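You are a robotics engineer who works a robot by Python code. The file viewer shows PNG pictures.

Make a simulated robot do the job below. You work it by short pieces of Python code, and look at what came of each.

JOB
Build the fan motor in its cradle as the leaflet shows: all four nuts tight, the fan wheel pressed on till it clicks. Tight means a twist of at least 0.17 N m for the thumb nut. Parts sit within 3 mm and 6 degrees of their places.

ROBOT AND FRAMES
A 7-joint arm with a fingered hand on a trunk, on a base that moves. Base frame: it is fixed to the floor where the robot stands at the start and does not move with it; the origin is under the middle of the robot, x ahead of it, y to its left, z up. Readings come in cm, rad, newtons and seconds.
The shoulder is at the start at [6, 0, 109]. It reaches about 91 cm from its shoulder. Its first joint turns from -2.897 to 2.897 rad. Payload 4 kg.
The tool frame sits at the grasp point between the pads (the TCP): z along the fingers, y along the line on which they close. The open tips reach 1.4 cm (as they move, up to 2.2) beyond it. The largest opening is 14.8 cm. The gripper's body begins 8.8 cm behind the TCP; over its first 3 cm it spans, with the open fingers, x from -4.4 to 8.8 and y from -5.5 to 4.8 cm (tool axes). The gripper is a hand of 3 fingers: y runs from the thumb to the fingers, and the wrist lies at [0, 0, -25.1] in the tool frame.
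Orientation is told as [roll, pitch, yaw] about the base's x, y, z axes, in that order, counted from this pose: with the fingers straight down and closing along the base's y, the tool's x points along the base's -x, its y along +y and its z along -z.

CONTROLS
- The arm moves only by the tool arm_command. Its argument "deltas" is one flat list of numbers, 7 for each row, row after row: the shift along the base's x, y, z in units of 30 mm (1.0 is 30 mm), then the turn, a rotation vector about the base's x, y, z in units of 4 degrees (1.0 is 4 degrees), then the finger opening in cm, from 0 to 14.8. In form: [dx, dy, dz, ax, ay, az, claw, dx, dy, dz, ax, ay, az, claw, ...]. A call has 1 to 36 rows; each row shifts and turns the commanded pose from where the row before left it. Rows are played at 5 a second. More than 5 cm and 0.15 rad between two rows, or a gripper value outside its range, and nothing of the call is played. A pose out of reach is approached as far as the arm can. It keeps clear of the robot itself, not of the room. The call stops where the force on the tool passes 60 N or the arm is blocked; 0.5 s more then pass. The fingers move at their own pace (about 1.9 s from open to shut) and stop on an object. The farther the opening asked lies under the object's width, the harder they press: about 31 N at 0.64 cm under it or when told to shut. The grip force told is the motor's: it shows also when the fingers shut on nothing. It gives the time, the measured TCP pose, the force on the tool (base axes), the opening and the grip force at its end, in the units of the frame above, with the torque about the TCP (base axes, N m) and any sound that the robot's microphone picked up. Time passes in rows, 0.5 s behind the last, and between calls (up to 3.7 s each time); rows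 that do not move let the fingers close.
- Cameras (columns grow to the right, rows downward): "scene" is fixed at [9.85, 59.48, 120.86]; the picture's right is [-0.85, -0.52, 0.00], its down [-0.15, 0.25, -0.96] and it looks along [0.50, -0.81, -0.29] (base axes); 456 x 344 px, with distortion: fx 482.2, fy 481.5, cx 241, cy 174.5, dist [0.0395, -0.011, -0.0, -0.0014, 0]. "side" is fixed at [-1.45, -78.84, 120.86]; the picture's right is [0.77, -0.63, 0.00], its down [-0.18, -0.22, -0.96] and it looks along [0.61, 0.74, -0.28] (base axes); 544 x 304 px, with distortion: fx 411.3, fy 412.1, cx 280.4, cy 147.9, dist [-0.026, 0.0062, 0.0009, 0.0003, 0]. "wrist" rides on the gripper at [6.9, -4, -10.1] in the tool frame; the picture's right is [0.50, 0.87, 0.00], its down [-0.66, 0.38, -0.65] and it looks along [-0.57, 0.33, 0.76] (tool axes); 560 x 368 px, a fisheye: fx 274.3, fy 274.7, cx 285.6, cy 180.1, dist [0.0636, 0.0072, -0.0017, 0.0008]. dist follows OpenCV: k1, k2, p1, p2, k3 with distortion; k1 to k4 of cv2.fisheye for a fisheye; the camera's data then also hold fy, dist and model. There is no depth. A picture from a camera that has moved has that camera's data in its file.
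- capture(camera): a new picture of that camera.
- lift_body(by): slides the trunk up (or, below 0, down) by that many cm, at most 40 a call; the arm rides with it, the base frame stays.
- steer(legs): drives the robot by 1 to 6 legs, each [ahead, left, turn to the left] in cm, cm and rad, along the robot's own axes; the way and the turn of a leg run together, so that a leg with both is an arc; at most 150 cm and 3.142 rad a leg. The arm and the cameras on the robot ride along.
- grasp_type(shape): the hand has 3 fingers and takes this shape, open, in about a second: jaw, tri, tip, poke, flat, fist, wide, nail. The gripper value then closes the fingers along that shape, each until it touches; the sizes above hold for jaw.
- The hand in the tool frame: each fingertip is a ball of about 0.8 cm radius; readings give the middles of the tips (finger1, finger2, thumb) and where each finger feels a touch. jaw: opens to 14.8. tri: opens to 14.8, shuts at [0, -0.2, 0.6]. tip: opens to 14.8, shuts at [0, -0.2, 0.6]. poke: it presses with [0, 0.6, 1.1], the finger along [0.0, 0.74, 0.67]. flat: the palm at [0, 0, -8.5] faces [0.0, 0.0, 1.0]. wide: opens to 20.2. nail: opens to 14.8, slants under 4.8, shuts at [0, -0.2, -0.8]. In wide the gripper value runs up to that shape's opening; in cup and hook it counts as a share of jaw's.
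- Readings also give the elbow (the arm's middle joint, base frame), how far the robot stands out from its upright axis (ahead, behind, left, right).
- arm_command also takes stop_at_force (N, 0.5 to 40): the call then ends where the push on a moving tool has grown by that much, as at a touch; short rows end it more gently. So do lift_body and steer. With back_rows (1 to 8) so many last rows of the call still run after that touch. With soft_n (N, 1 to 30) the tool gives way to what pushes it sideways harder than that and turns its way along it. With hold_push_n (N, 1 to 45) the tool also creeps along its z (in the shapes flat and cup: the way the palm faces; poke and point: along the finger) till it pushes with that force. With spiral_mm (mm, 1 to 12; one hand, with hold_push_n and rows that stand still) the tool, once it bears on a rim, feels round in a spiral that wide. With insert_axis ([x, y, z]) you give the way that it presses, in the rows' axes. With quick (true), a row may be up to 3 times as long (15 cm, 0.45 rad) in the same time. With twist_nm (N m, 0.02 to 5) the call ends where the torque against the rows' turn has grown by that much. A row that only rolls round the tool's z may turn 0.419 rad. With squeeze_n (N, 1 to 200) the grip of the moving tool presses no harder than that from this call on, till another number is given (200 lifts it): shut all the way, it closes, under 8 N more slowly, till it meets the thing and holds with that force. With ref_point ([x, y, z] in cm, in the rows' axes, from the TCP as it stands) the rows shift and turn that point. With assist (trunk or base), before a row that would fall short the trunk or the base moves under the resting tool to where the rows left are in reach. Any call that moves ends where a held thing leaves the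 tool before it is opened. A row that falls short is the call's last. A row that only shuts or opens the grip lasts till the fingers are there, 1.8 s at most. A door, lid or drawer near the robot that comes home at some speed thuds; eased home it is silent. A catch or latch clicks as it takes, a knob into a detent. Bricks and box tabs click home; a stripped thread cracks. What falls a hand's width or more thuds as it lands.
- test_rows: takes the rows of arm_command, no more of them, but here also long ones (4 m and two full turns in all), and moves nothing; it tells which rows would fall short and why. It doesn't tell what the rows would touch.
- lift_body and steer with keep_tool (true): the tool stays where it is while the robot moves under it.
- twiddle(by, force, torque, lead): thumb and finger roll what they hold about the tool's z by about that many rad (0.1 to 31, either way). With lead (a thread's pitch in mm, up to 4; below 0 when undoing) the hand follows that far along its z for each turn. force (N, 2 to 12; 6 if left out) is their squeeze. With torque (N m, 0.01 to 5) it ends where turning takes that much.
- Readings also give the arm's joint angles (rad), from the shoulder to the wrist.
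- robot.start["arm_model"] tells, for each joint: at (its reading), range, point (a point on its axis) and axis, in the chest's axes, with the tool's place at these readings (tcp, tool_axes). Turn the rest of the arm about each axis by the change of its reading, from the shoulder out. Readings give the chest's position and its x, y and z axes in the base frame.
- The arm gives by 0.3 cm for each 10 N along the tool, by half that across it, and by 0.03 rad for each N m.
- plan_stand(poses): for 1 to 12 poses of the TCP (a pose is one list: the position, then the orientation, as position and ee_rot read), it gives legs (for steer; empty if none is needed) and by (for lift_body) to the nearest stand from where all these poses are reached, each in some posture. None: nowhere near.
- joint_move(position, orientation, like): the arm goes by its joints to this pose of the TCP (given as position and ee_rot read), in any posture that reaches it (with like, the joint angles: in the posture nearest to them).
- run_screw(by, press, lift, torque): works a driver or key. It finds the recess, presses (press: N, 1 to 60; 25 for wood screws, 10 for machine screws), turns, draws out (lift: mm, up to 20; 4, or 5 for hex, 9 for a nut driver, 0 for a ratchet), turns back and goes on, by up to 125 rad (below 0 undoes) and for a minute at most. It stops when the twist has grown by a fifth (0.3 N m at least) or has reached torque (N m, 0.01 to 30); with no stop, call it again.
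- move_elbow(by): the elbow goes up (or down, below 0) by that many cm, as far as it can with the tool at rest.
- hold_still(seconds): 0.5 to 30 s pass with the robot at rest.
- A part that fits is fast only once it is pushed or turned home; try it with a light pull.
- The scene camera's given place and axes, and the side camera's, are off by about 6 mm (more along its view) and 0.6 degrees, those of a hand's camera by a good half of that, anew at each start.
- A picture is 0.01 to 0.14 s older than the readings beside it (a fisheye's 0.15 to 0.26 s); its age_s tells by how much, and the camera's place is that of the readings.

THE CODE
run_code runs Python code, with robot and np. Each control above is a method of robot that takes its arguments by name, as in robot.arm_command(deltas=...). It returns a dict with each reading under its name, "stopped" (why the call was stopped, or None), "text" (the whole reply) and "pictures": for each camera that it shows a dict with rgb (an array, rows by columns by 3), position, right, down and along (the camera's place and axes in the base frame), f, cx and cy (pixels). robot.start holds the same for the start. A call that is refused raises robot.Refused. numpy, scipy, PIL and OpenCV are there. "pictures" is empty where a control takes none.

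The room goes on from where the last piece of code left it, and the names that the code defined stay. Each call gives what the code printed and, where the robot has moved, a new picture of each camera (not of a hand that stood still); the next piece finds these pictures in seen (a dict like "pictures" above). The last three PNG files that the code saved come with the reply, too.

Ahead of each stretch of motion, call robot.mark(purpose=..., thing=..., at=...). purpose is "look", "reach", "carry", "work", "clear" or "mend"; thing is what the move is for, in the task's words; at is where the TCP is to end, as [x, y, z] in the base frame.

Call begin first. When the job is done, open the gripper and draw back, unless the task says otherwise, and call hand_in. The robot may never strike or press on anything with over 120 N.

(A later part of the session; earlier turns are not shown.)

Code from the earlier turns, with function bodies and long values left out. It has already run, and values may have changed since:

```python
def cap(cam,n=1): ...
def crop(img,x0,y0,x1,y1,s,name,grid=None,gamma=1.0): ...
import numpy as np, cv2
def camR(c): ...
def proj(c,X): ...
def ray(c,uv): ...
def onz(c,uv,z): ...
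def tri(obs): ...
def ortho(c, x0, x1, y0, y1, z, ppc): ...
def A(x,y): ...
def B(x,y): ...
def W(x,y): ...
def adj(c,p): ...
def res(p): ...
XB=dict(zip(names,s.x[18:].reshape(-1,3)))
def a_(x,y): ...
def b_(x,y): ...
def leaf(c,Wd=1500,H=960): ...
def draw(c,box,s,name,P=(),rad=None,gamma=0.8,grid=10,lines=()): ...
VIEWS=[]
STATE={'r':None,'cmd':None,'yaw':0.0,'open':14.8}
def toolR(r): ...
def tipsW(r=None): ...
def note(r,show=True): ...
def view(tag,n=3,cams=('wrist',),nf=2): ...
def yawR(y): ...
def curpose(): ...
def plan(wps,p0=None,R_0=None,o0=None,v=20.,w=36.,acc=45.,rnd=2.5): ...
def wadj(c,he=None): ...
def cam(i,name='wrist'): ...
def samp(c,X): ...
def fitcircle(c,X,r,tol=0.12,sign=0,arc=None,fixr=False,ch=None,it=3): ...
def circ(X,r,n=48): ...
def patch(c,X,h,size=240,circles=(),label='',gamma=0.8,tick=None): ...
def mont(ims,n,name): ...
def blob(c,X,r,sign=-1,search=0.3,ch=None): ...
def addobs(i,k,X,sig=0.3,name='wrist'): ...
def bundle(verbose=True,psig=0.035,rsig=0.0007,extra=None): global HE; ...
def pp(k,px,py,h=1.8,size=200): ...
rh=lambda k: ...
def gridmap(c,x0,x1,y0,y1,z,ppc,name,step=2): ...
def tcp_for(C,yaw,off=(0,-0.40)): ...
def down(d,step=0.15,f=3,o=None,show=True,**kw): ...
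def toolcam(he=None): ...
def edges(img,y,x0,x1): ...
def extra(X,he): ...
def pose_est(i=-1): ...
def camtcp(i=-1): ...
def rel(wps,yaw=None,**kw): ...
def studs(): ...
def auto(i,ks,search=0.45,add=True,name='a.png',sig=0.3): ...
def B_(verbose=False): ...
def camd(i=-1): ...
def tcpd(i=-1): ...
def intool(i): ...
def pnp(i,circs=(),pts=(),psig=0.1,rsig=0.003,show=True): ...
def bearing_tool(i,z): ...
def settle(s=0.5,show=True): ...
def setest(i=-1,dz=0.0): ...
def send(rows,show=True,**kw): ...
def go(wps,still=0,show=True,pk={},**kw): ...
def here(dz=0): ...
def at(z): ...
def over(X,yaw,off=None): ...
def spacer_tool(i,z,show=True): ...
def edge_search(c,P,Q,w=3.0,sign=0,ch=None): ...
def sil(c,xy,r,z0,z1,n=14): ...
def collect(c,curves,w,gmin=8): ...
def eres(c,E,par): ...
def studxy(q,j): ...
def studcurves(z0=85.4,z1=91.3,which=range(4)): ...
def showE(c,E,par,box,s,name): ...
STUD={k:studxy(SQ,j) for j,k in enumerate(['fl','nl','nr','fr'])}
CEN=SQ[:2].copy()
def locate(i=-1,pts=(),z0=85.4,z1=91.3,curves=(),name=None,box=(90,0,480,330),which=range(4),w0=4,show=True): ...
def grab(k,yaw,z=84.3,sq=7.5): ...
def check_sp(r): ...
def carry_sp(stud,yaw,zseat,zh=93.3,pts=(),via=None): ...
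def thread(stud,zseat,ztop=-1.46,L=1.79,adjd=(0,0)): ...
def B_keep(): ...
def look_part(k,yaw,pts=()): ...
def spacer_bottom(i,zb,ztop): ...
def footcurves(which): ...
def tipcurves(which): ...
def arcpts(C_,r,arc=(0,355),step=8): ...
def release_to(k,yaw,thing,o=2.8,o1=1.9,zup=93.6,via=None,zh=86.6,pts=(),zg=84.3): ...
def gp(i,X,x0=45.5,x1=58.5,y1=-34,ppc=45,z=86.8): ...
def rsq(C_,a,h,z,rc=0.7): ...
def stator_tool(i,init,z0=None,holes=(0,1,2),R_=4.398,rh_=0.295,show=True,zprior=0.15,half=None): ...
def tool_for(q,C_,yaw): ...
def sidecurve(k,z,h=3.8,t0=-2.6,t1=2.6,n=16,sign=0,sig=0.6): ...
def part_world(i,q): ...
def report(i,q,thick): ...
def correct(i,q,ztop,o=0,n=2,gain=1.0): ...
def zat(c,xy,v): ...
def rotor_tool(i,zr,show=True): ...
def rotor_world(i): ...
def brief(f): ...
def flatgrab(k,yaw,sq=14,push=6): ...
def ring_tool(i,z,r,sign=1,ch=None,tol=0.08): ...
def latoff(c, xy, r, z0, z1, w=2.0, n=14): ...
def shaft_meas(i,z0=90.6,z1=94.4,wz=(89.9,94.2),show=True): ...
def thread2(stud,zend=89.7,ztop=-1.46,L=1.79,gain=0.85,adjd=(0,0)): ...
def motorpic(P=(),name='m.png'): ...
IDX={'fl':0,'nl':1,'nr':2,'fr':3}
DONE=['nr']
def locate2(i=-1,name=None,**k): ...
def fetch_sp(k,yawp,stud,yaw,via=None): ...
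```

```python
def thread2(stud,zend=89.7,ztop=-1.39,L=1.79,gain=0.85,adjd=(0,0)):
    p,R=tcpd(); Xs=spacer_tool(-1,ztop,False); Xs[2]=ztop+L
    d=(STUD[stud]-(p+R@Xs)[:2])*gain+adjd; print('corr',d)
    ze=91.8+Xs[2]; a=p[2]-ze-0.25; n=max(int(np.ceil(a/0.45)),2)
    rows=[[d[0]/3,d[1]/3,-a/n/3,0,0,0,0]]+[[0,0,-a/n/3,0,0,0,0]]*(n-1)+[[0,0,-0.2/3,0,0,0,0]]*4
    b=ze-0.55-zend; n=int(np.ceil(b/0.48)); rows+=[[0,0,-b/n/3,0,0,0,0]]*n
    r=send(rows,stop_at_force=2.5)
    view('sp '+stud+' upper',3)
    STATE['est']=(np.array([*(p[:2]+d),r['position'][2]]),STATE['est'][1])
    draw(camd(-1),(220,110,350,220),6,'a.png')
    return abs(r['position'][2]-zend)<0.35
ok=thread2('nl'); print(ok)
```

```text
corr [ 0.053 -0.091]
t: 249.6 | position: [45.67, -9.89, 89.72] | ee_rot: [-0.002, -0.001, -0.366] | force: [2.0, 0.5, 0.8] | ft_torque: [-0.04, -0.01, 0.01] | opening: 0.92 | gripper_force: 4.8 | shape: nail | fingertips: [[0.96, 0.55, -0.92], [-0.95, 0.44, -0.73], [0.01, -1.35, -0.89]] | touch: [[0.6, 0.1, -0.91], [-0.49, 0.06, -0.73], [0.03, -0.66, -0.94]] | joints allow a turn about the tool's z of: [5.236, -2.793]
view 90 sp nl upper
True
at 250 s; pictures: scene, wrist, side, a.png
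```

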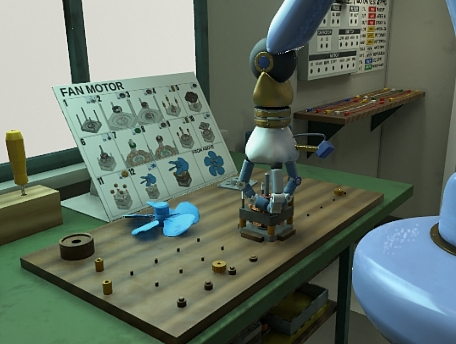

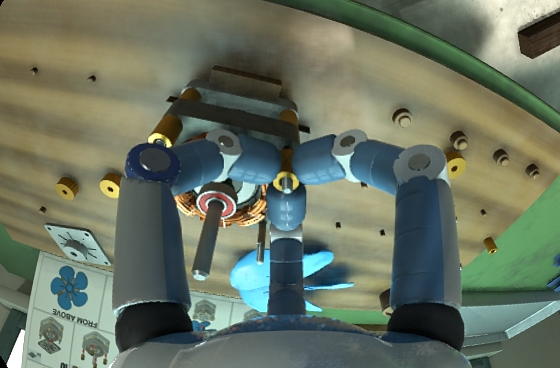

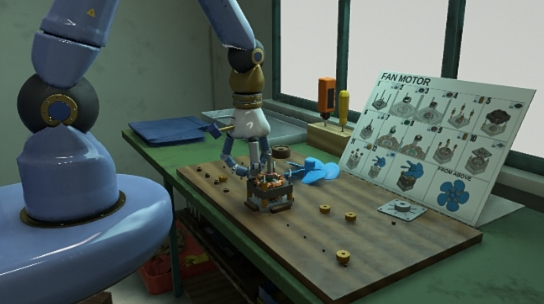

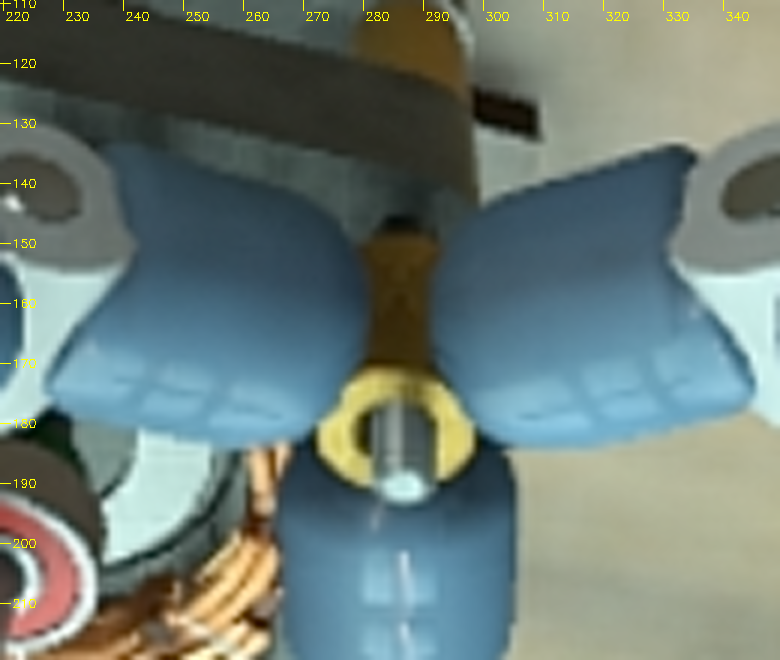

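```python
DONE.append('nl')
release_to('sp2',8.8,'upper spacer',o=2.8,o1=1.9,zup=95.4,zh=86.6,zg=84.3)
draw(camd(-1),(170,40,400,240),4,'a.png',P=[XB['sp2']])
view('above sp2 b',3,cams=('wrist','side','scene'))
motorpic([[*STUD[k],90.37] for k in STUD])
```

```text
t: 254.8 | position: [57.49, 17.0, 86.58] | ee_rot: [-0.004, 0.0, 0.157] | force: [0.0, 0.5, 0.3] | mean force: [0.06, -0.02, -0.34] | ft_torque: [-0.01, 0.0, 0.0] | opening: 2.77 | gripper_force: 0.0 | shape: nail | fingertips: [[1.9, 1.15, -0.84], [-1.93, 1.03, -0.77], [0.01, -2.23, -0.81]] | joints allow a turn about the tool's z of: [4.887, -2.443]
rows 18 err [-0.06 -0.04 -0.02] rot err deg [-0.23 -0.04  0.2 ]
view 91 above sp2
locate 91 [-0.144 -0.32  -0.049 -0.001  0.001  0.   ] n 0 med None [array([ 0., -0.])] tcp [57.291 16.733 86.684] tilt [-0.001 -0.006]
part [57.544 17.035 85.567] 0.28908290668859504 [-0.083 -0.069  0.   ]
off [0.172 0.238]
view 92 above sp2 b
at 255 s; pictures: scene, wrist, side, a.png, m.png
```

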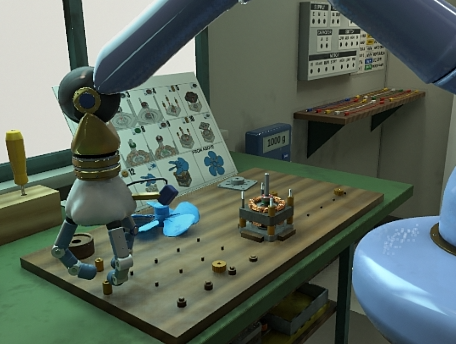

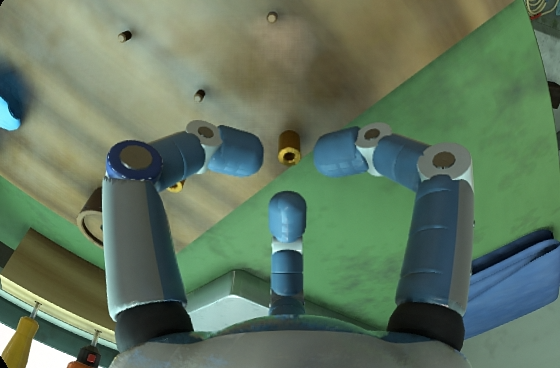

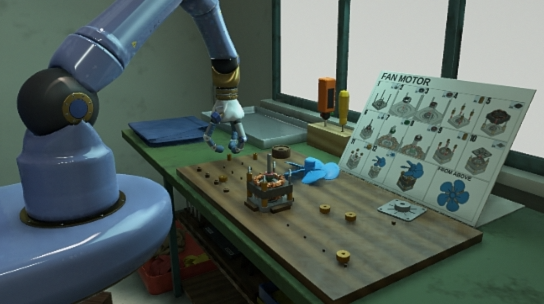

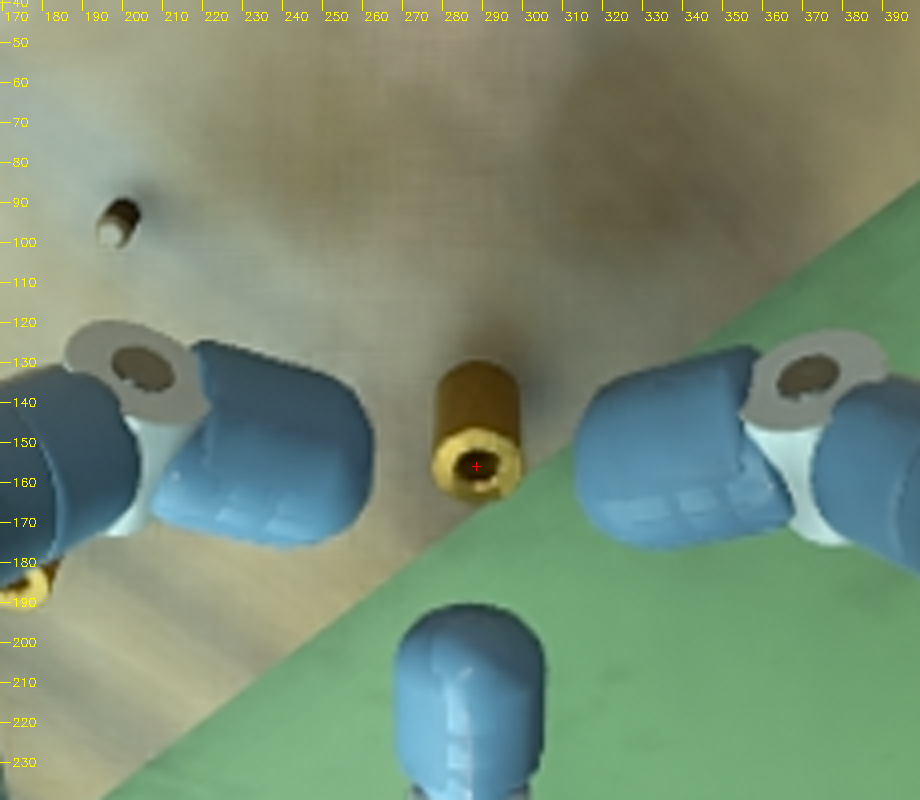

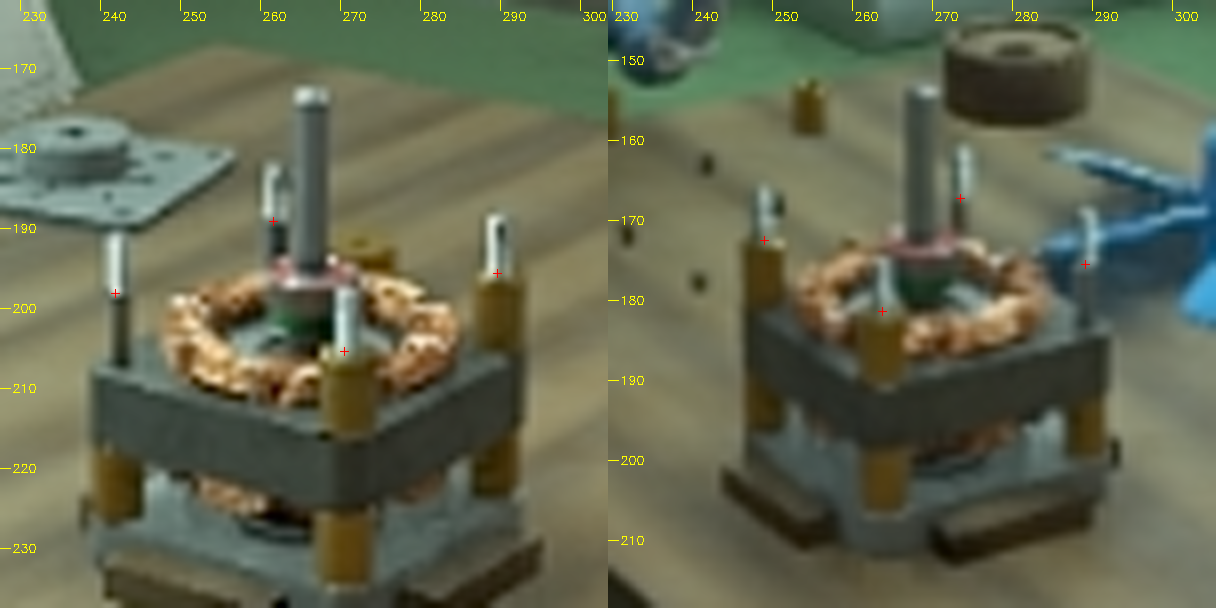

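```python
fetch_sp('sp2',8.8,'fl',8.8)
```

```text
t: 257.7 | position: [57.52, 16.8, 84.18] | ee_rot: [0.006, -0.004, 0.157] | force: [0.0, 0.6, -0.4] | mean force: [0.02, -0.09, 0.06] | ft_torque: [-0.01, -0.01, -0.03] | opening: 0.99 | gripper_force: 7.7 | shape: nail | fingertips: [[1.07, 0.58, -0.85], [-0.98, 0.5, -0.88], [-0.01, -1.22, -0.93]] | touch: [[0.41, 0.47, -0.85], [-0.35, 0.31, -0.96], [-0.02, -0.59, -0.86]] | joints allow a turn about the tool's z of: [4.887, -2.443]
view 93 sp2 shut
held True
spacer hole [-0.117  0.108 -1.46 ] 0.283 outer [-0.13   0.124 -1.46 ] 0.62
t: 261.0 | position: [52.07, -10.89, 93.48] | ee_rot: [-0.002, -0.001, 0.158] | force: [0.1, -0.2, -0.2] | mean force: [-0.09, -0.13, 0.1] | ft_torque: [0.03, 0.0, 0.01] | opening: 0.97 | gripper_force: 6.9 | shape: nail | fingertips: [[1.07, 0.58, -0.85], [-0.98, 0.5, -0.88], [-0.01, -1.22, -0.93]] | touch: [[0.48, 0.37, -0.85], [-0.35, 0.26, -0.81], [0.03, -0.59, -0.97]] | joints allow a turn about the tool's z of: [5.76, -2.094]
rows 16 err [ 0.2  -0.12  0.18] rot err deg [-0.1  -0.07  0.25]
view 94 sp over fl
locate 94 [ 0.059 -0.086 -0.     0.001  0.001 -0.001] n 84 med 0.32 [] tcp [ 52.068 -10.986  93.33 ] tilt [ 0.001 -0.003]
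spacer hole [-0.141  0.112 -1.46 ] 0.303 outer [-0.151  0.131 -1.46 ] 0.612
[-0.238  0.141]
at 261 s; pictures: scene, wrist, side, b.png, a.png
```

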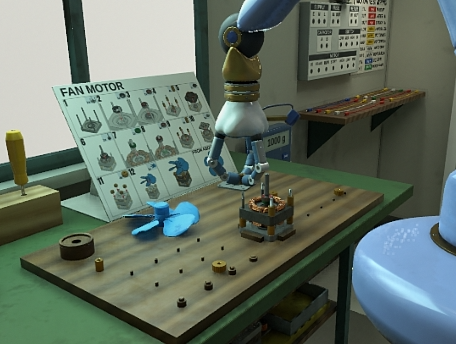

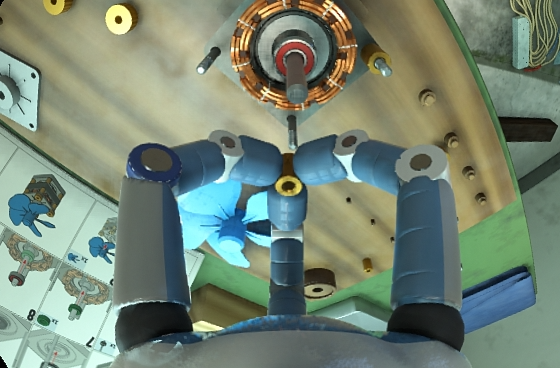

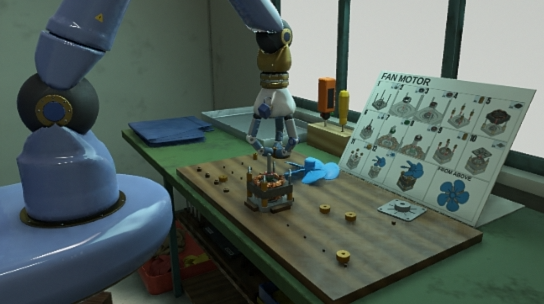

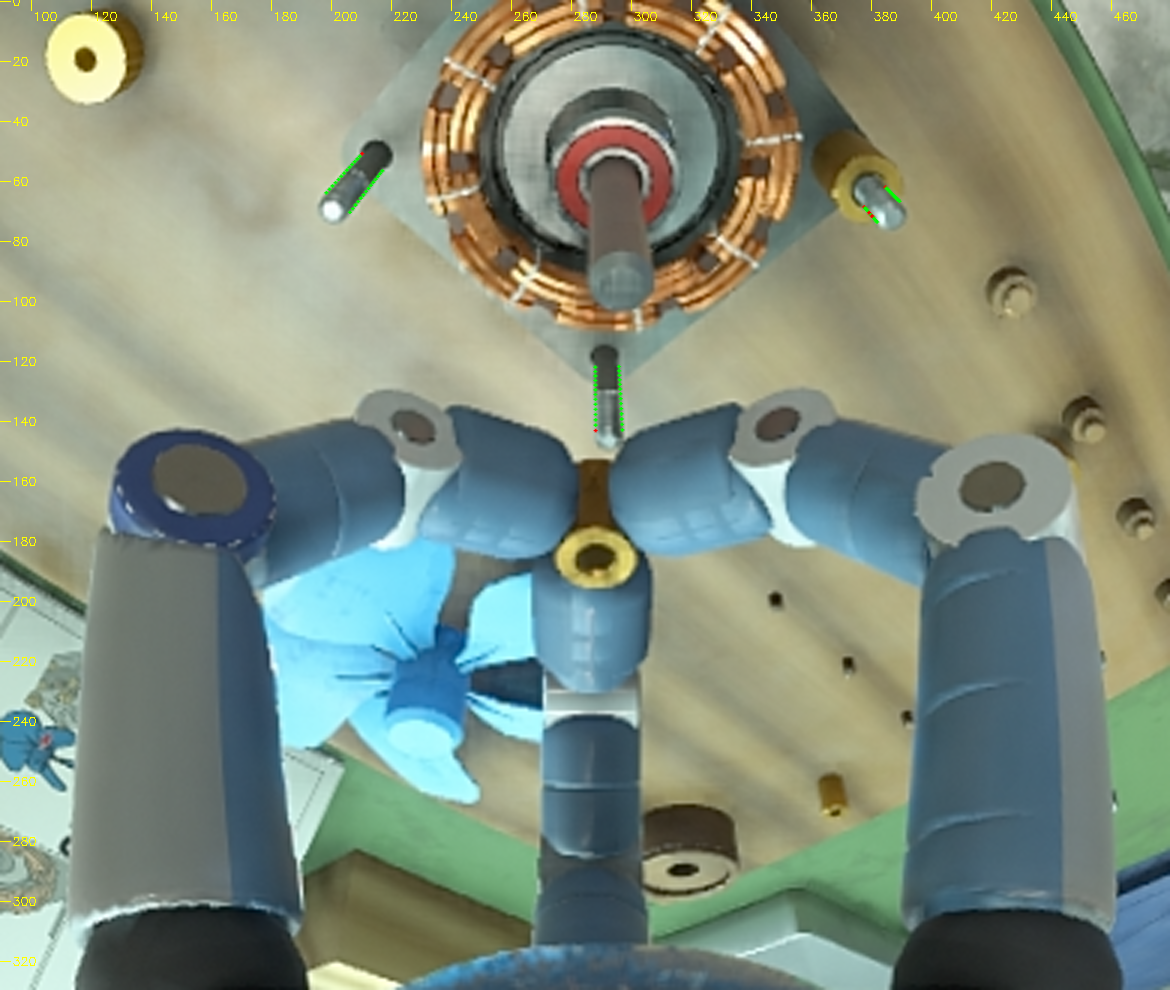

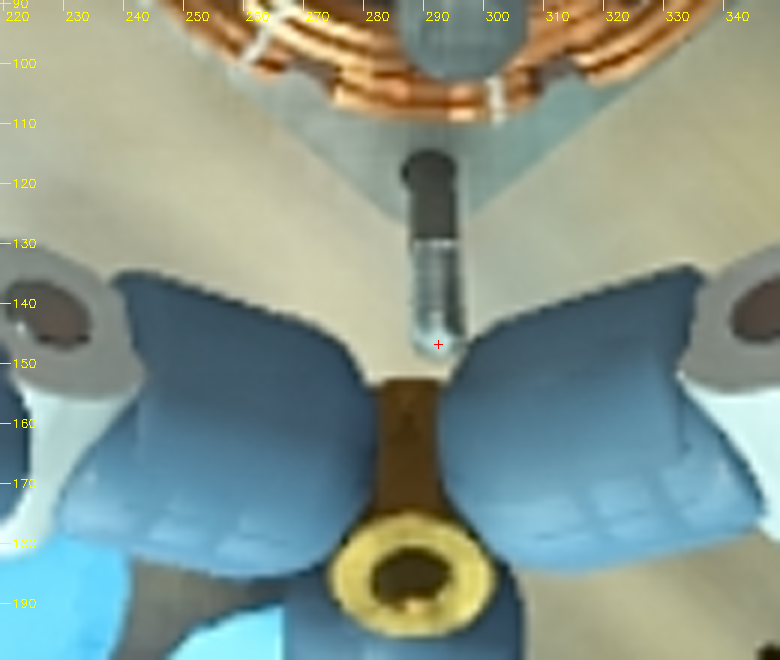

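```python
print(tcpd(93)[0],spacer_tool(-1,-1.56))
ok=thread2('fl',ztop=-1.56); print(ok)
```

```text
spacer hole [-0.057  0.064 -1.56 ] 0.298 outer [-0.072  0.084 -1.56 ] 0.606
[57.475 16.865 84.025] [-0.064  0.074 -1.56 ]
corr [-0.14  0.17]
t: 263.7 | position: [51.7, -10.76, 90.36] | ee_rot: [-0.002, 0.001, 0.158] | force: [0.8, 1.2, -0.2] | ft_torque: [-0.01, 0.01, 0.01] | opening: 0.95 | gripper_force: 7.6 | shape: nail | fingertips: [[1.01, 0.57, -0.89], [-0.95, 0.6, -0.91], [-0.01, -1.22, -0.93]] | touch: [[0.52, 0.46, -0.92], [-0.37, 0.36, -0.88], [-0.04, -0.64, -0.91]] | joints allow a turn about the tool's z of: [5.76, -2.094] | stopped in row 11: the force on the tool changed by as much as was asked; the commanded pose now lies on the row's line, as far along as the tool got
view 95 sp fl upper
False
at 264 s; pictures: scene, wrist, side, a.png
```

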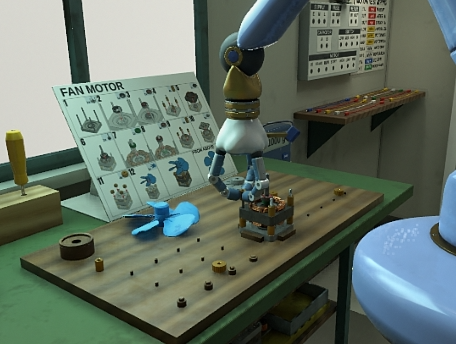

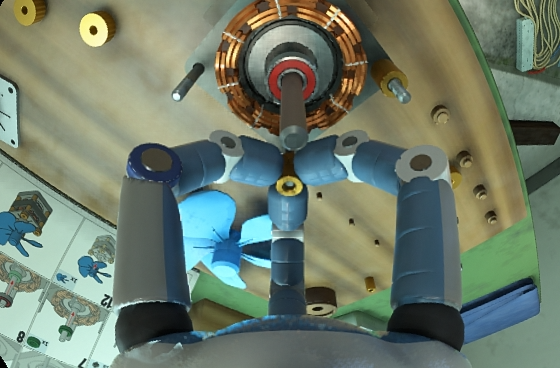

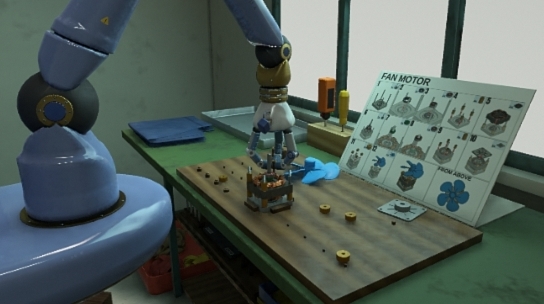

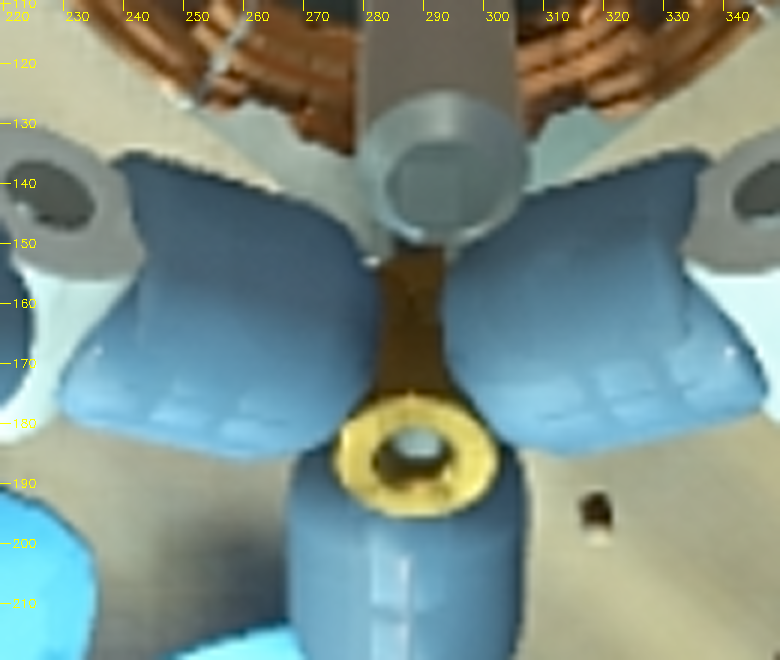

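```python
r=send([[0.04/3,0.03/3,-0.33/3,0,0,0,0],[0,0,-0.33/3,0,0,0,0]],stop_at_force=4)
if r['position'][2]<89.95:
    DONE.append('fl')
    STATE['est']=(np.array([51.88,-10.78,r['position'][2]]),STATE['est'][1])
    release_to('sp1',38.8,'upper spacer',o=2.8,o1=1.9,zup=94.5,zh=86.6,zg=84.3)
    draw(camd(-1),(170,40,400,240),4,'a.png',P=[XB['sp1']])
    view('above sp1 b',3,cams=('wrist','side','scene'))
    motorpic([[*STUD[k],90.37] for k in STUD])
```

```text
t: 264.6 | position: [51.91, -10.79, 89.86] | ee_rot: [-0.002, -0.001, 0.158] | force: [-1.2, 0.9, 0.6] | ft_torque: [-0.03, 0.02, 0.0] | opening: 0.94 | gripper_force: 7.5 | shape: nail | fingertips: [[1.09, 0.6, -0.88], [-0.8, 0.62, -0.9], [-0.01, -1.22, -0.93]] | touch: [[0.45, 0.49, -0.78], [-0.38, 0.33, -0.82], [0.18, -0.59, -0.85]] | joints allow a turn about the tool's z of: [5.76, -2.094]
t: 269.6 | position: [63.71, 12.91, 86.48] | ee_rot: [0.002, -0.001, 0.674] | force: [0.4, -0.3, -0.4] | mean force: [0.0, 0.14, -0.19] | ft_torque: [-0.03, 0.0, 0.01] | opening: 2.75 | gripper_force: 0.0 | shape: nail | fingertips: [[1.89, 1.1, -0.81], [-1.89, 1.07, -0.81], [0.01, -2.21, -0.83]] | joints allow a turn about the tool's z of: [5.411, -1.571]
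rows 17 err [ 0.06  0.07 -0.12] rot err deg [ 0.13  0.03 -0.18]
view 96 above sp1
locate 96 [ 0.199 -0.046 -0.016 -0.001 -0.    -0.   ] n 0 med None [array([-0., -0.])] tcp [63.726 12.716 86.49 ] tilt [-0.003  0.001]
part [63.694 12.935 85.565] 0.2863848664611134 [0.005 0.001 0.   ]
off [-0.071  0.124]
view 97 above sp1 b
at 270 s; pictures: scene, wrist, side, a.png, m.png
```

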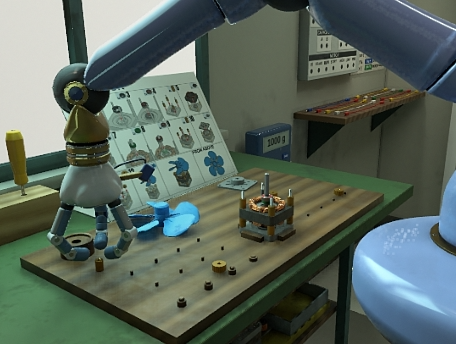

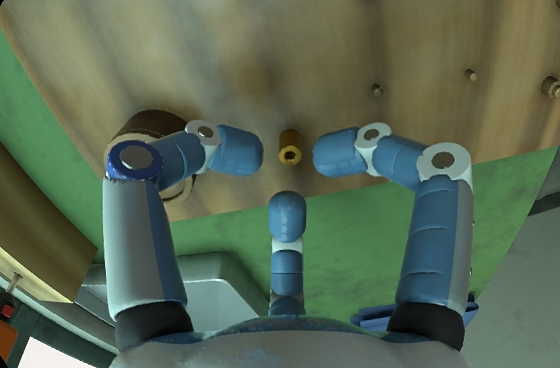

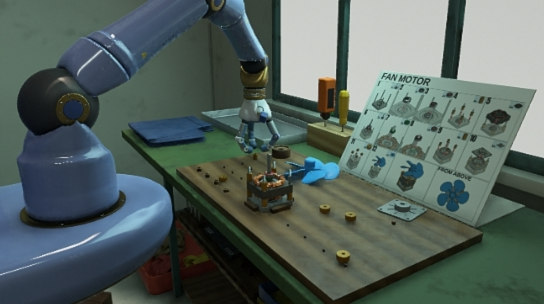

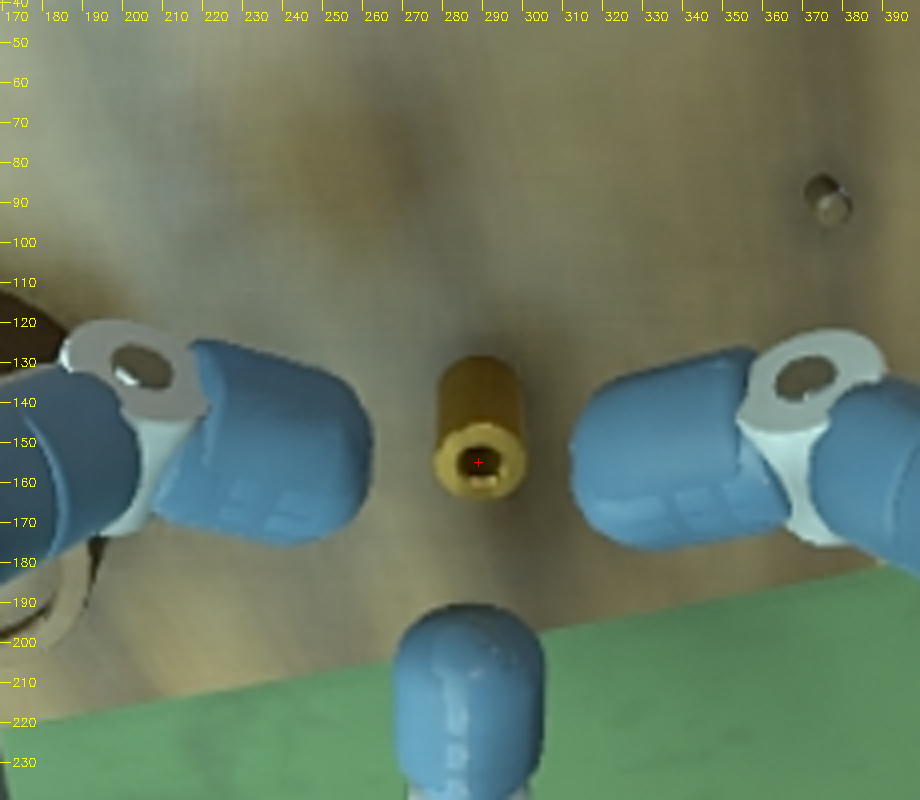

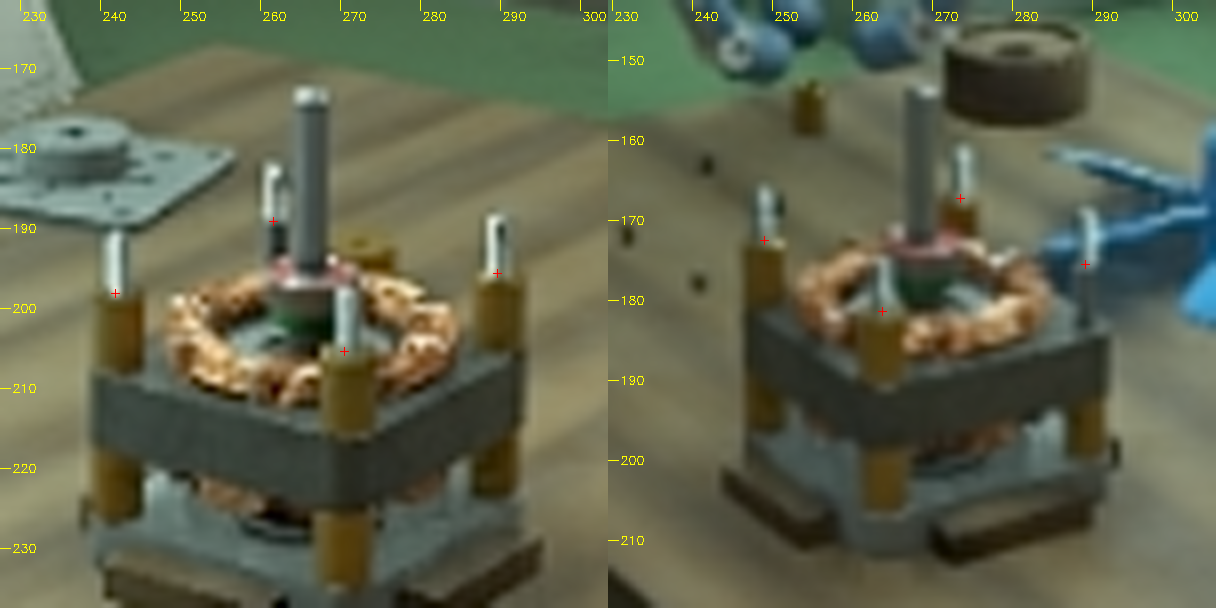

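```python
xy=STUD['fr']; dd=here()[:2]-xy
fetch_sp('sp1',38.8,'fr',38.8,via=[*(xy+dd*9/np.linalg.norm(dd)),96.4])
print(tcpd(-2)[0],VIEWS[-2]['r']['position'])
```

```text
t: 272.6 | position: [63.78, 13.04, 84.33] | ee_rot: [0.002, -0.001, 0.674] | force: [-0.7, -0.4, -0.6] | mean force: [0.19, -0.12, 0.28] | ft_torque: [0.0, 0.02, 0.03] | opening: 0.93 | gripper_force: 7.8 | shape: nail | fingertips: [[1.0, 0.62, -0.94], [-1.03, 0.44, -0.87], [-0.02, -1.17, -0.87]] | touch: [[0.66, 0.3, -0.91], [-0.5, 0.4, -0.92], [0.1, -0.55, -0.87]] | joints allow a turn about the tool's z of: [5.411, -1.745]
view 98 sp1 shut
held True
spacer hole [ 0.028 -0.002 -1.46 ] 0.28 outer [ 0.026  0.016 -1.46 ] 0.607
t: 276.1 | position: [51.29, -16.97, 93.46] | ee_rot: [0.002, -0.001, 0.674] | force: [-0.8, 0.2, 0.1] | mean force: [0.04, 0.0, -0.04] | ft_torque: [0.0, 0.0, 0.0] | opening: 0.94 | gripper_force: 7.4 | shape: nail | fingertips: [[1.0, 0.62, -0.94], [-1.03, 0.44, -0.87], [-0.02, -1.17, -0.87]] | touch: [[0.47, 0.21, -0.86], [-0.49, 0.27, -0.93], [0.13, -0.61, -0.92]] | joints allow a turn about the tool's z of: [6.283, -1.396]
rows 17 err [0.05 0.01 0.16] rot err deg [ 0.13  0.03 -0.18]
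view 99 sp over fr
locate 99 [ 0.154 -0.339 -0.    -0.    -0.     0.004] n 89 med 0.54 [] tcp [ 51.484 -17.104  93.401] tilt [-0.002  0.002]
spacer hole [-0.006 -0.018 -1.46 ] 0.281 outer [-0.008  0.011 -1.46 ] 0.615
[-0.21   0.215]
[63.692 13.143 84.503] [63.78, 13.04, 84.33]
at 276 s; pictures: scene, wrist, side, b.png, a.png
```

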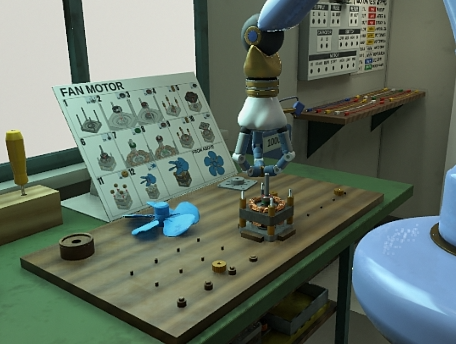

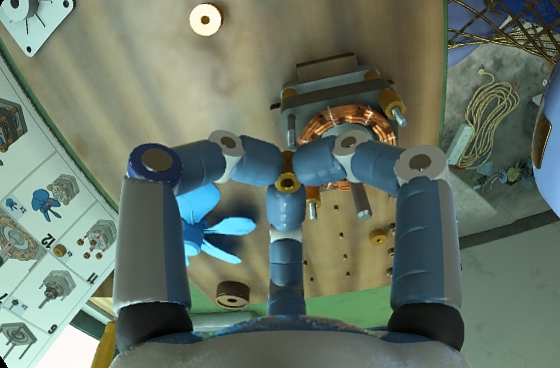

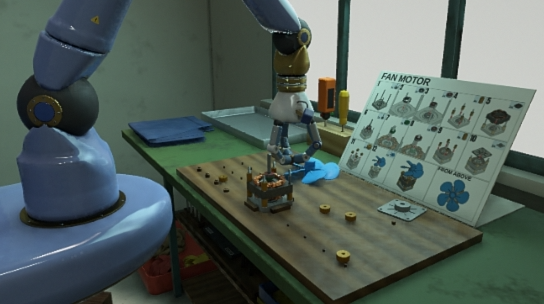

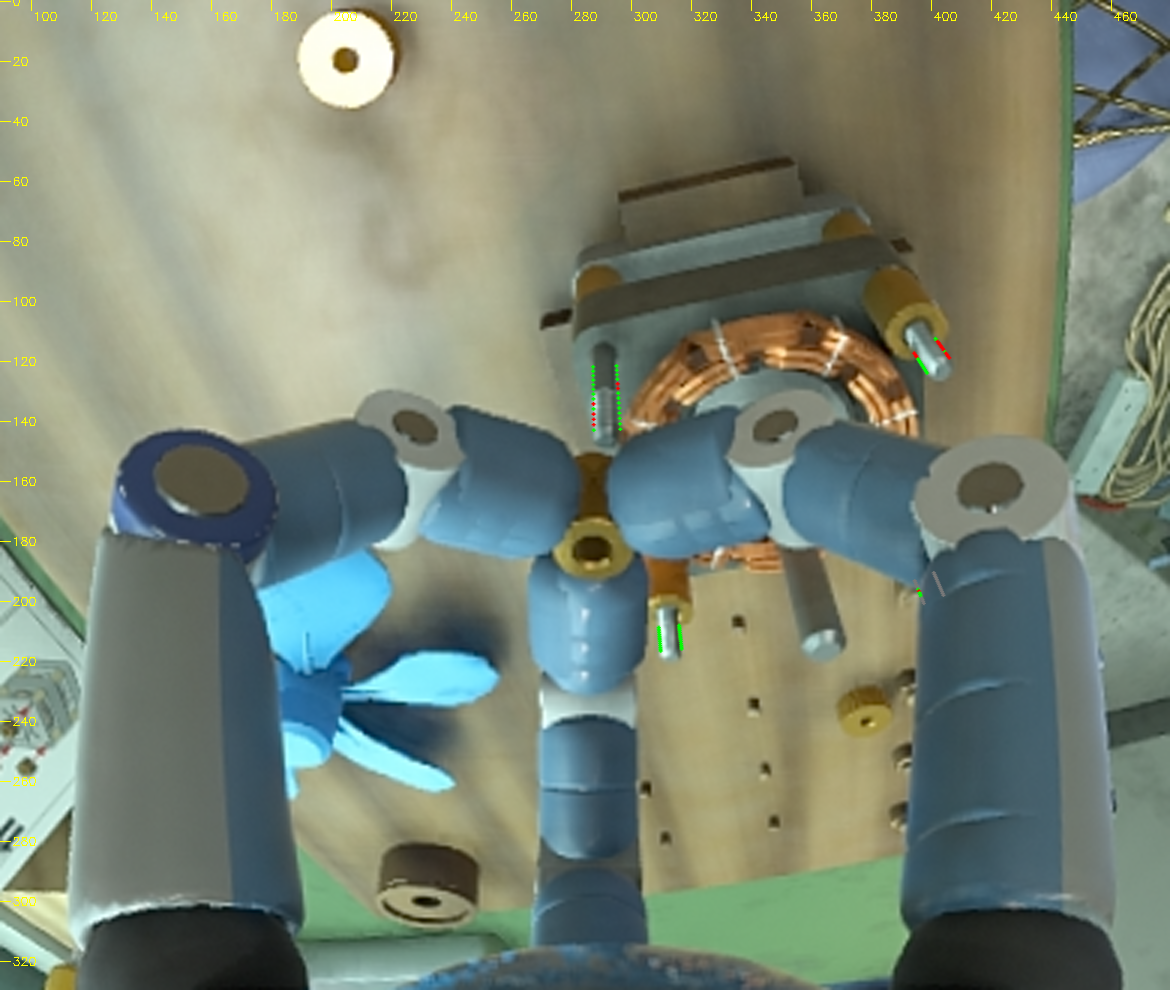

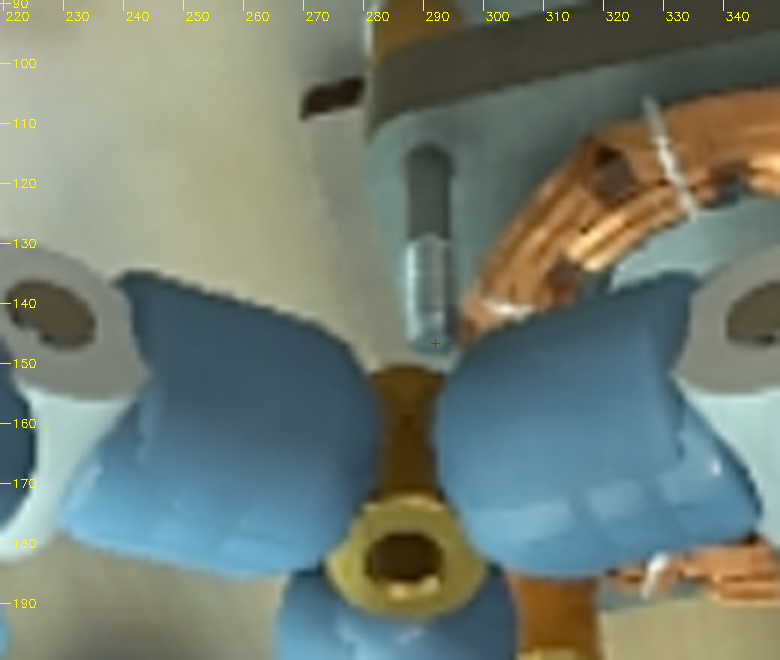

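```python
from PIL import Image
def tipszoom(i=-1,names=('fl','nl','nr','fr'),name='t.png',h=14,s=14,extra=()):
    c=camd(i); ims=[]
    pts=[[*STUD[k],91.79] for k in names]+list(extra)
    for X in pts:
        u=proj(c,np.array([X]))[0]
        x0=int(np.clip(u[0]-h,0,560-2*h)); y0=int(np.clip(u[1]-h,0,368-2*h))
        draw(c,(x0,y0,x0+2*h,y0+2*h),s,name,P=np.r_[[X],circ([X[0],X[1],X[2]-0.09],0.245,12)],grid=5)
        ims.append(np.array(Image.open(name).convert('RGB'))); print(np.round(u,1))
    Image.fromarray(np.concatenate(ims,1)).save(name)
tipszoom(-1,('fl','nr','fr'))
```

```text
[313.5 219.3]
[404.1 124. ]
[292.  146.8]
at 276 s; pictures: t.png
```

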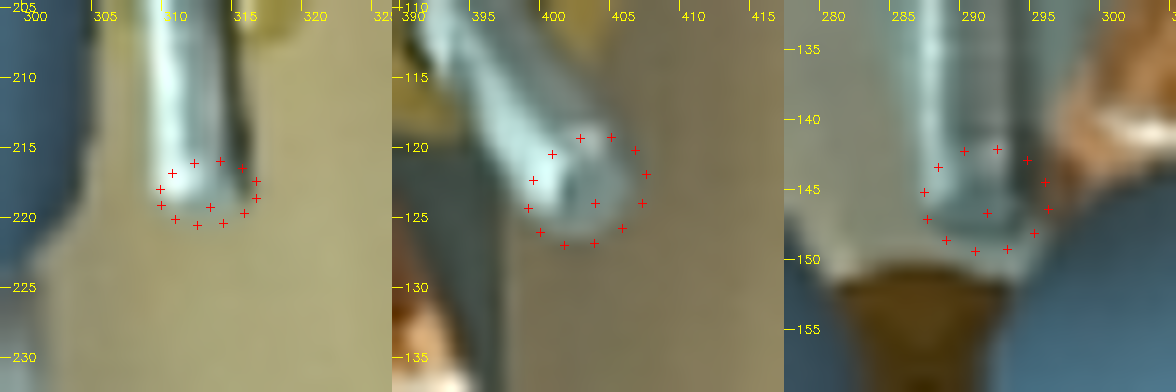

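```python
ok=thread2('fr',ztop=-1.44,gain=0.8,adjd=(0.03,-0.012)); print(ok)
```

```text
corr [-0.143  0.147]
t: 278.8 | position: [51.19, -16.82, 90.61] | ee_rot: [0.002, -0.001, 0.674] | force: [0.5, -0.7, -0.2] | ft_torque: [0.0, 0.01, -0.01] | opening: 0.96 | gripper_force: 7.3 | shape: nail | fingertips: [[1.0, 0.49, -0.84], [-1.03, 0.44, -0.87], [-0.02, -1.17, -0.87]] | touch: [[0.62, 0.18, -0.88], [-0.5, 0.25, -0.88], [0.14, -0.69, -0.81]] | joints allow a turn about the tool's z of: [6.283, -1.571] | stopped in row 11: the force on the tool changed by as much as was asked; the commanded pose now lies on the row's line, as far along as the tool got
view 100 sp fr upper
False
at 279 s; pictures: scene, wrist, side, a.png
```

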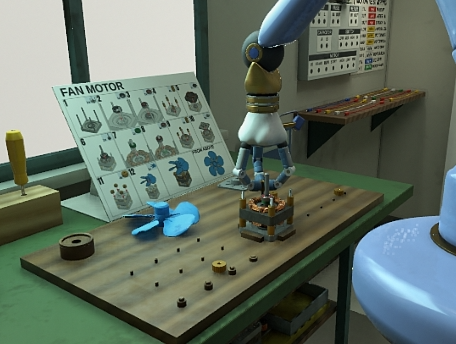

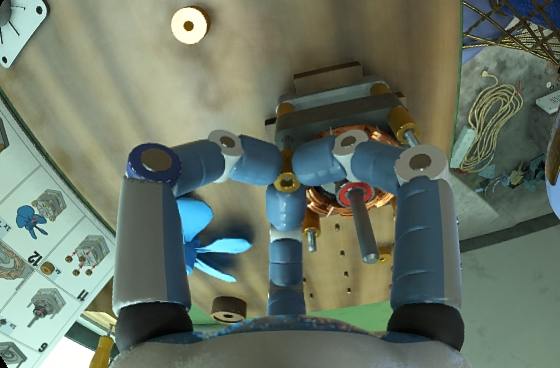

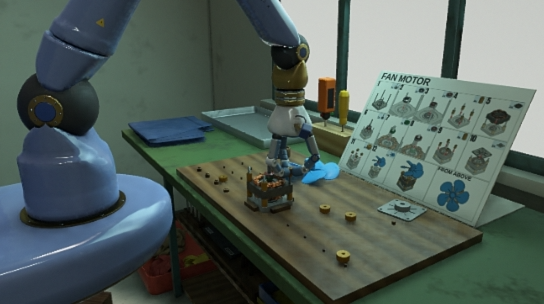

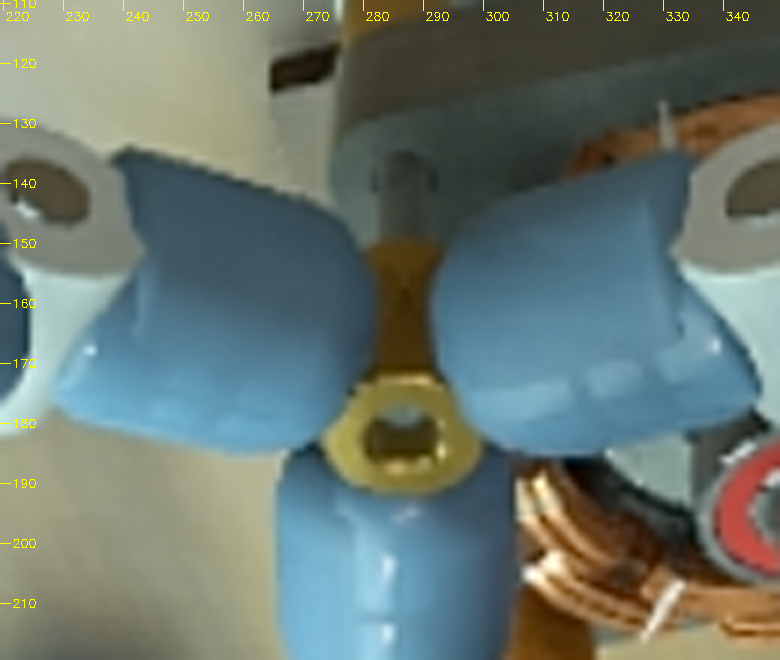

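```python
r=send([[0.03/3,-0.03/3,-0.42/3,0,0,0,0],[0,0,-0.42/3,0,0,0,0]],stop_at_force=4)
if r['position'][2]<90.0:
    DONE.append('fr')
    STATE['est']=(np.array([51.3,-16.9,r['position'][2]]),STATE['est'][1])
    p=here(); 
    release_to('cover',-24.5,'cover',o=4.7,o1=1.9,zup=94.6,zh=87.0,zg=84.2,via=[59.5,-25.5,94.6])
    draw(camd(-1),(150,20,420,260),4,'a.png',P=[XB['cover']])
    view('above cover b',3,cams=('wrist','side','scene'))
    motorpic([[*STUD[k],90.37] for k in STUD])
brief(stator_tool);brief(tool_for);brief(report);brief(part_world);brief(sidecurve)
```

```text
t: 279.5 | position: [51.04, -16.68, 89.99] | ee_rot: [0.004, -0.001, 0.674] | force: [1.6, -1.2, -0.4] | ft_torque: [0.02, 0.02, 0.02] | opening: 0.96 | gripper_force: 7.4 | shape: nail | fingertips: [[1.0, 0.49, -0.84], [-1.03, 0.44, -0.87], [-0.02, -1.17, -0.87]] | touch: [[0.62, 0.2, -0.87], [-0.5, 0.23, -0.87], [0.08, -0.67, -0.83]] | joints allow a turn about the tool's z of: [6.283, -1.571]
t: 285.1 | position: [67.13, -33.86, 86.97] | ee_rot: [0.0, -0.002, -0.425] | force: [-0.1, 0.2, -0.9] | mean force: [0.12, -0.04, -0.49] | ft_torque: [-0.04, -0.02, -0.02] | opening: 4.81 | gripper_force: 0.0 | shape: nail | fingertips: [[2.68, 1.54, -0.79], [-2.74, 1.55, -0.79], [-0.03, -3.17, -0.81]] | joints allow a turn about the tool's z of: [4.887, -1.745]
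rows 21 err [-0.13  0.18 -0.03] rot err deg [-0.05 -0.1   0.15]
view 101 above cover
locate 101 [ 0.055 -0.059  0.028 -0.    -0.001 -0.   ] n 0 med None [array([-0.,  0.])] tcp [ 67.165 -33.946  86.893] tilt [ 0.002 -0.001]
part [ 67.362 -34.025  85.398] 0.5066918449390143 [-0.001  0.007  0.   ]
off [ 0.095 -0.087]
view 102 above cover b
## stator_tool (i, init, z0=None, holes=(0, 1, 2), R_=4.398, rh_=0.295, show=True, zprior=0.15, half=None)
make_cell make_cell make_cell make_cell make_cell make_cell make_cell make_cell make_cell
intool i () ->t np .array|self init float () ->q
R_ btuple <code object H at 0x make_functio set_function ->H
blist ->cv
holes get_iter for_iter ->j
j btuple H btuple <code object fn at 0 make_functio set_function set_function ->fn
cv .append|self fn 1 dict 0.4 True 5 ('sig', 'blueok', 'gmin') () btuple () jump_backwar
end_for
holes get_iter j blist get_iter for_iter ->j proj t blob t H q, j () rh_ -1 0.45 () () list_append jump_backwar end_for ->j ->ob
init zprior btuple <code object <lambda make_functio set_function ->pri
least_squares H holes ob pri t btuple <code object <lambda make_functio set_function q () ->s np .r_ s .x rh_ btuple [] ->q
(2, 1.5) get_iter for_iter ->w
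collect t cv get_iter f sg o blist get_iter for_iter unpack_seque ->f ->sg ->o f, q sg o btuple list_append jump_backwar end_for ->o ->sg ->f w () ->E
least_squares E pri t btuple <code object <lambda make_functio set_function q 'cauchy' 'jac' ('loss', 'x_scale') () ->s, s .x ->q jump_backwar
end_for
show to_bool jif_false print 'stator' i np .round|self q None 3 binary_slice 3 () 'deg' np .round|self np .degrees|self q 3 6 binary_slice () 2 () 'r' round q 6 [] 3 () 'med' np .round|self np .median|self np .abs|self eres t E q () () () 2 () ()
q range 4 () get_iter j blist get_iter for_iter ->j H q, j () list_append jump_backwar end_for ->j btuple return_value
->j reraise
->o ->sg ->f reraise
->j reraise
## tool_for (q, C_, yaw)
yawR yaw () .as_matrix|self () R0 @ Rot .from_rotvec|self q 3 6 binary_slice () .as_matrix|self () .T @ ->Rt
np .asarray|self C_ float () Rt, q None 3 binary_slice @ - Rot .from_matrix|self Rt R0 @ () btuple return_value
## report (i, q, thick)
part_world i, q () unpack_seque ->P, Rw P, Rw .as_matrix|self () 0 0 thick unary_negati blist @ + ->B, Rw .as_euler|self 'xyz' True ('degrees',) () ->e
print 'part' P 'foot off' B None 2 binary_slice CEN - 'tilt' e None 2 binary_slice 'yaw err' e 2 [] YS - 45 + 90 % 45 - () P, B Rw btuple return_value
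## part_world (i, q)
tcpd i () unpack_seque ->p, R R Rot .from_rotvec|self q 3 6 binary_slice () .as_matrix|self () @ R0 @ ->Rw, p R, q None 3 binary_slice @ + Rot .from_matrix|self Rw () btuple return_value
## sidecurve (k, z, h=3.8, t0=-2.6, t1=2.6, n=16, sign=0, sig=0.6)
make_cell make_cell make_cell make_cell make_cell make_cell
h k n t0 t1 z btuple <code object fn at 0 make_functio set_function ->fn
fn None sign dict sig ('sig',) () btuple return_value
at 285 s; pictures: scene, wrist, side, a.png, m.png
```

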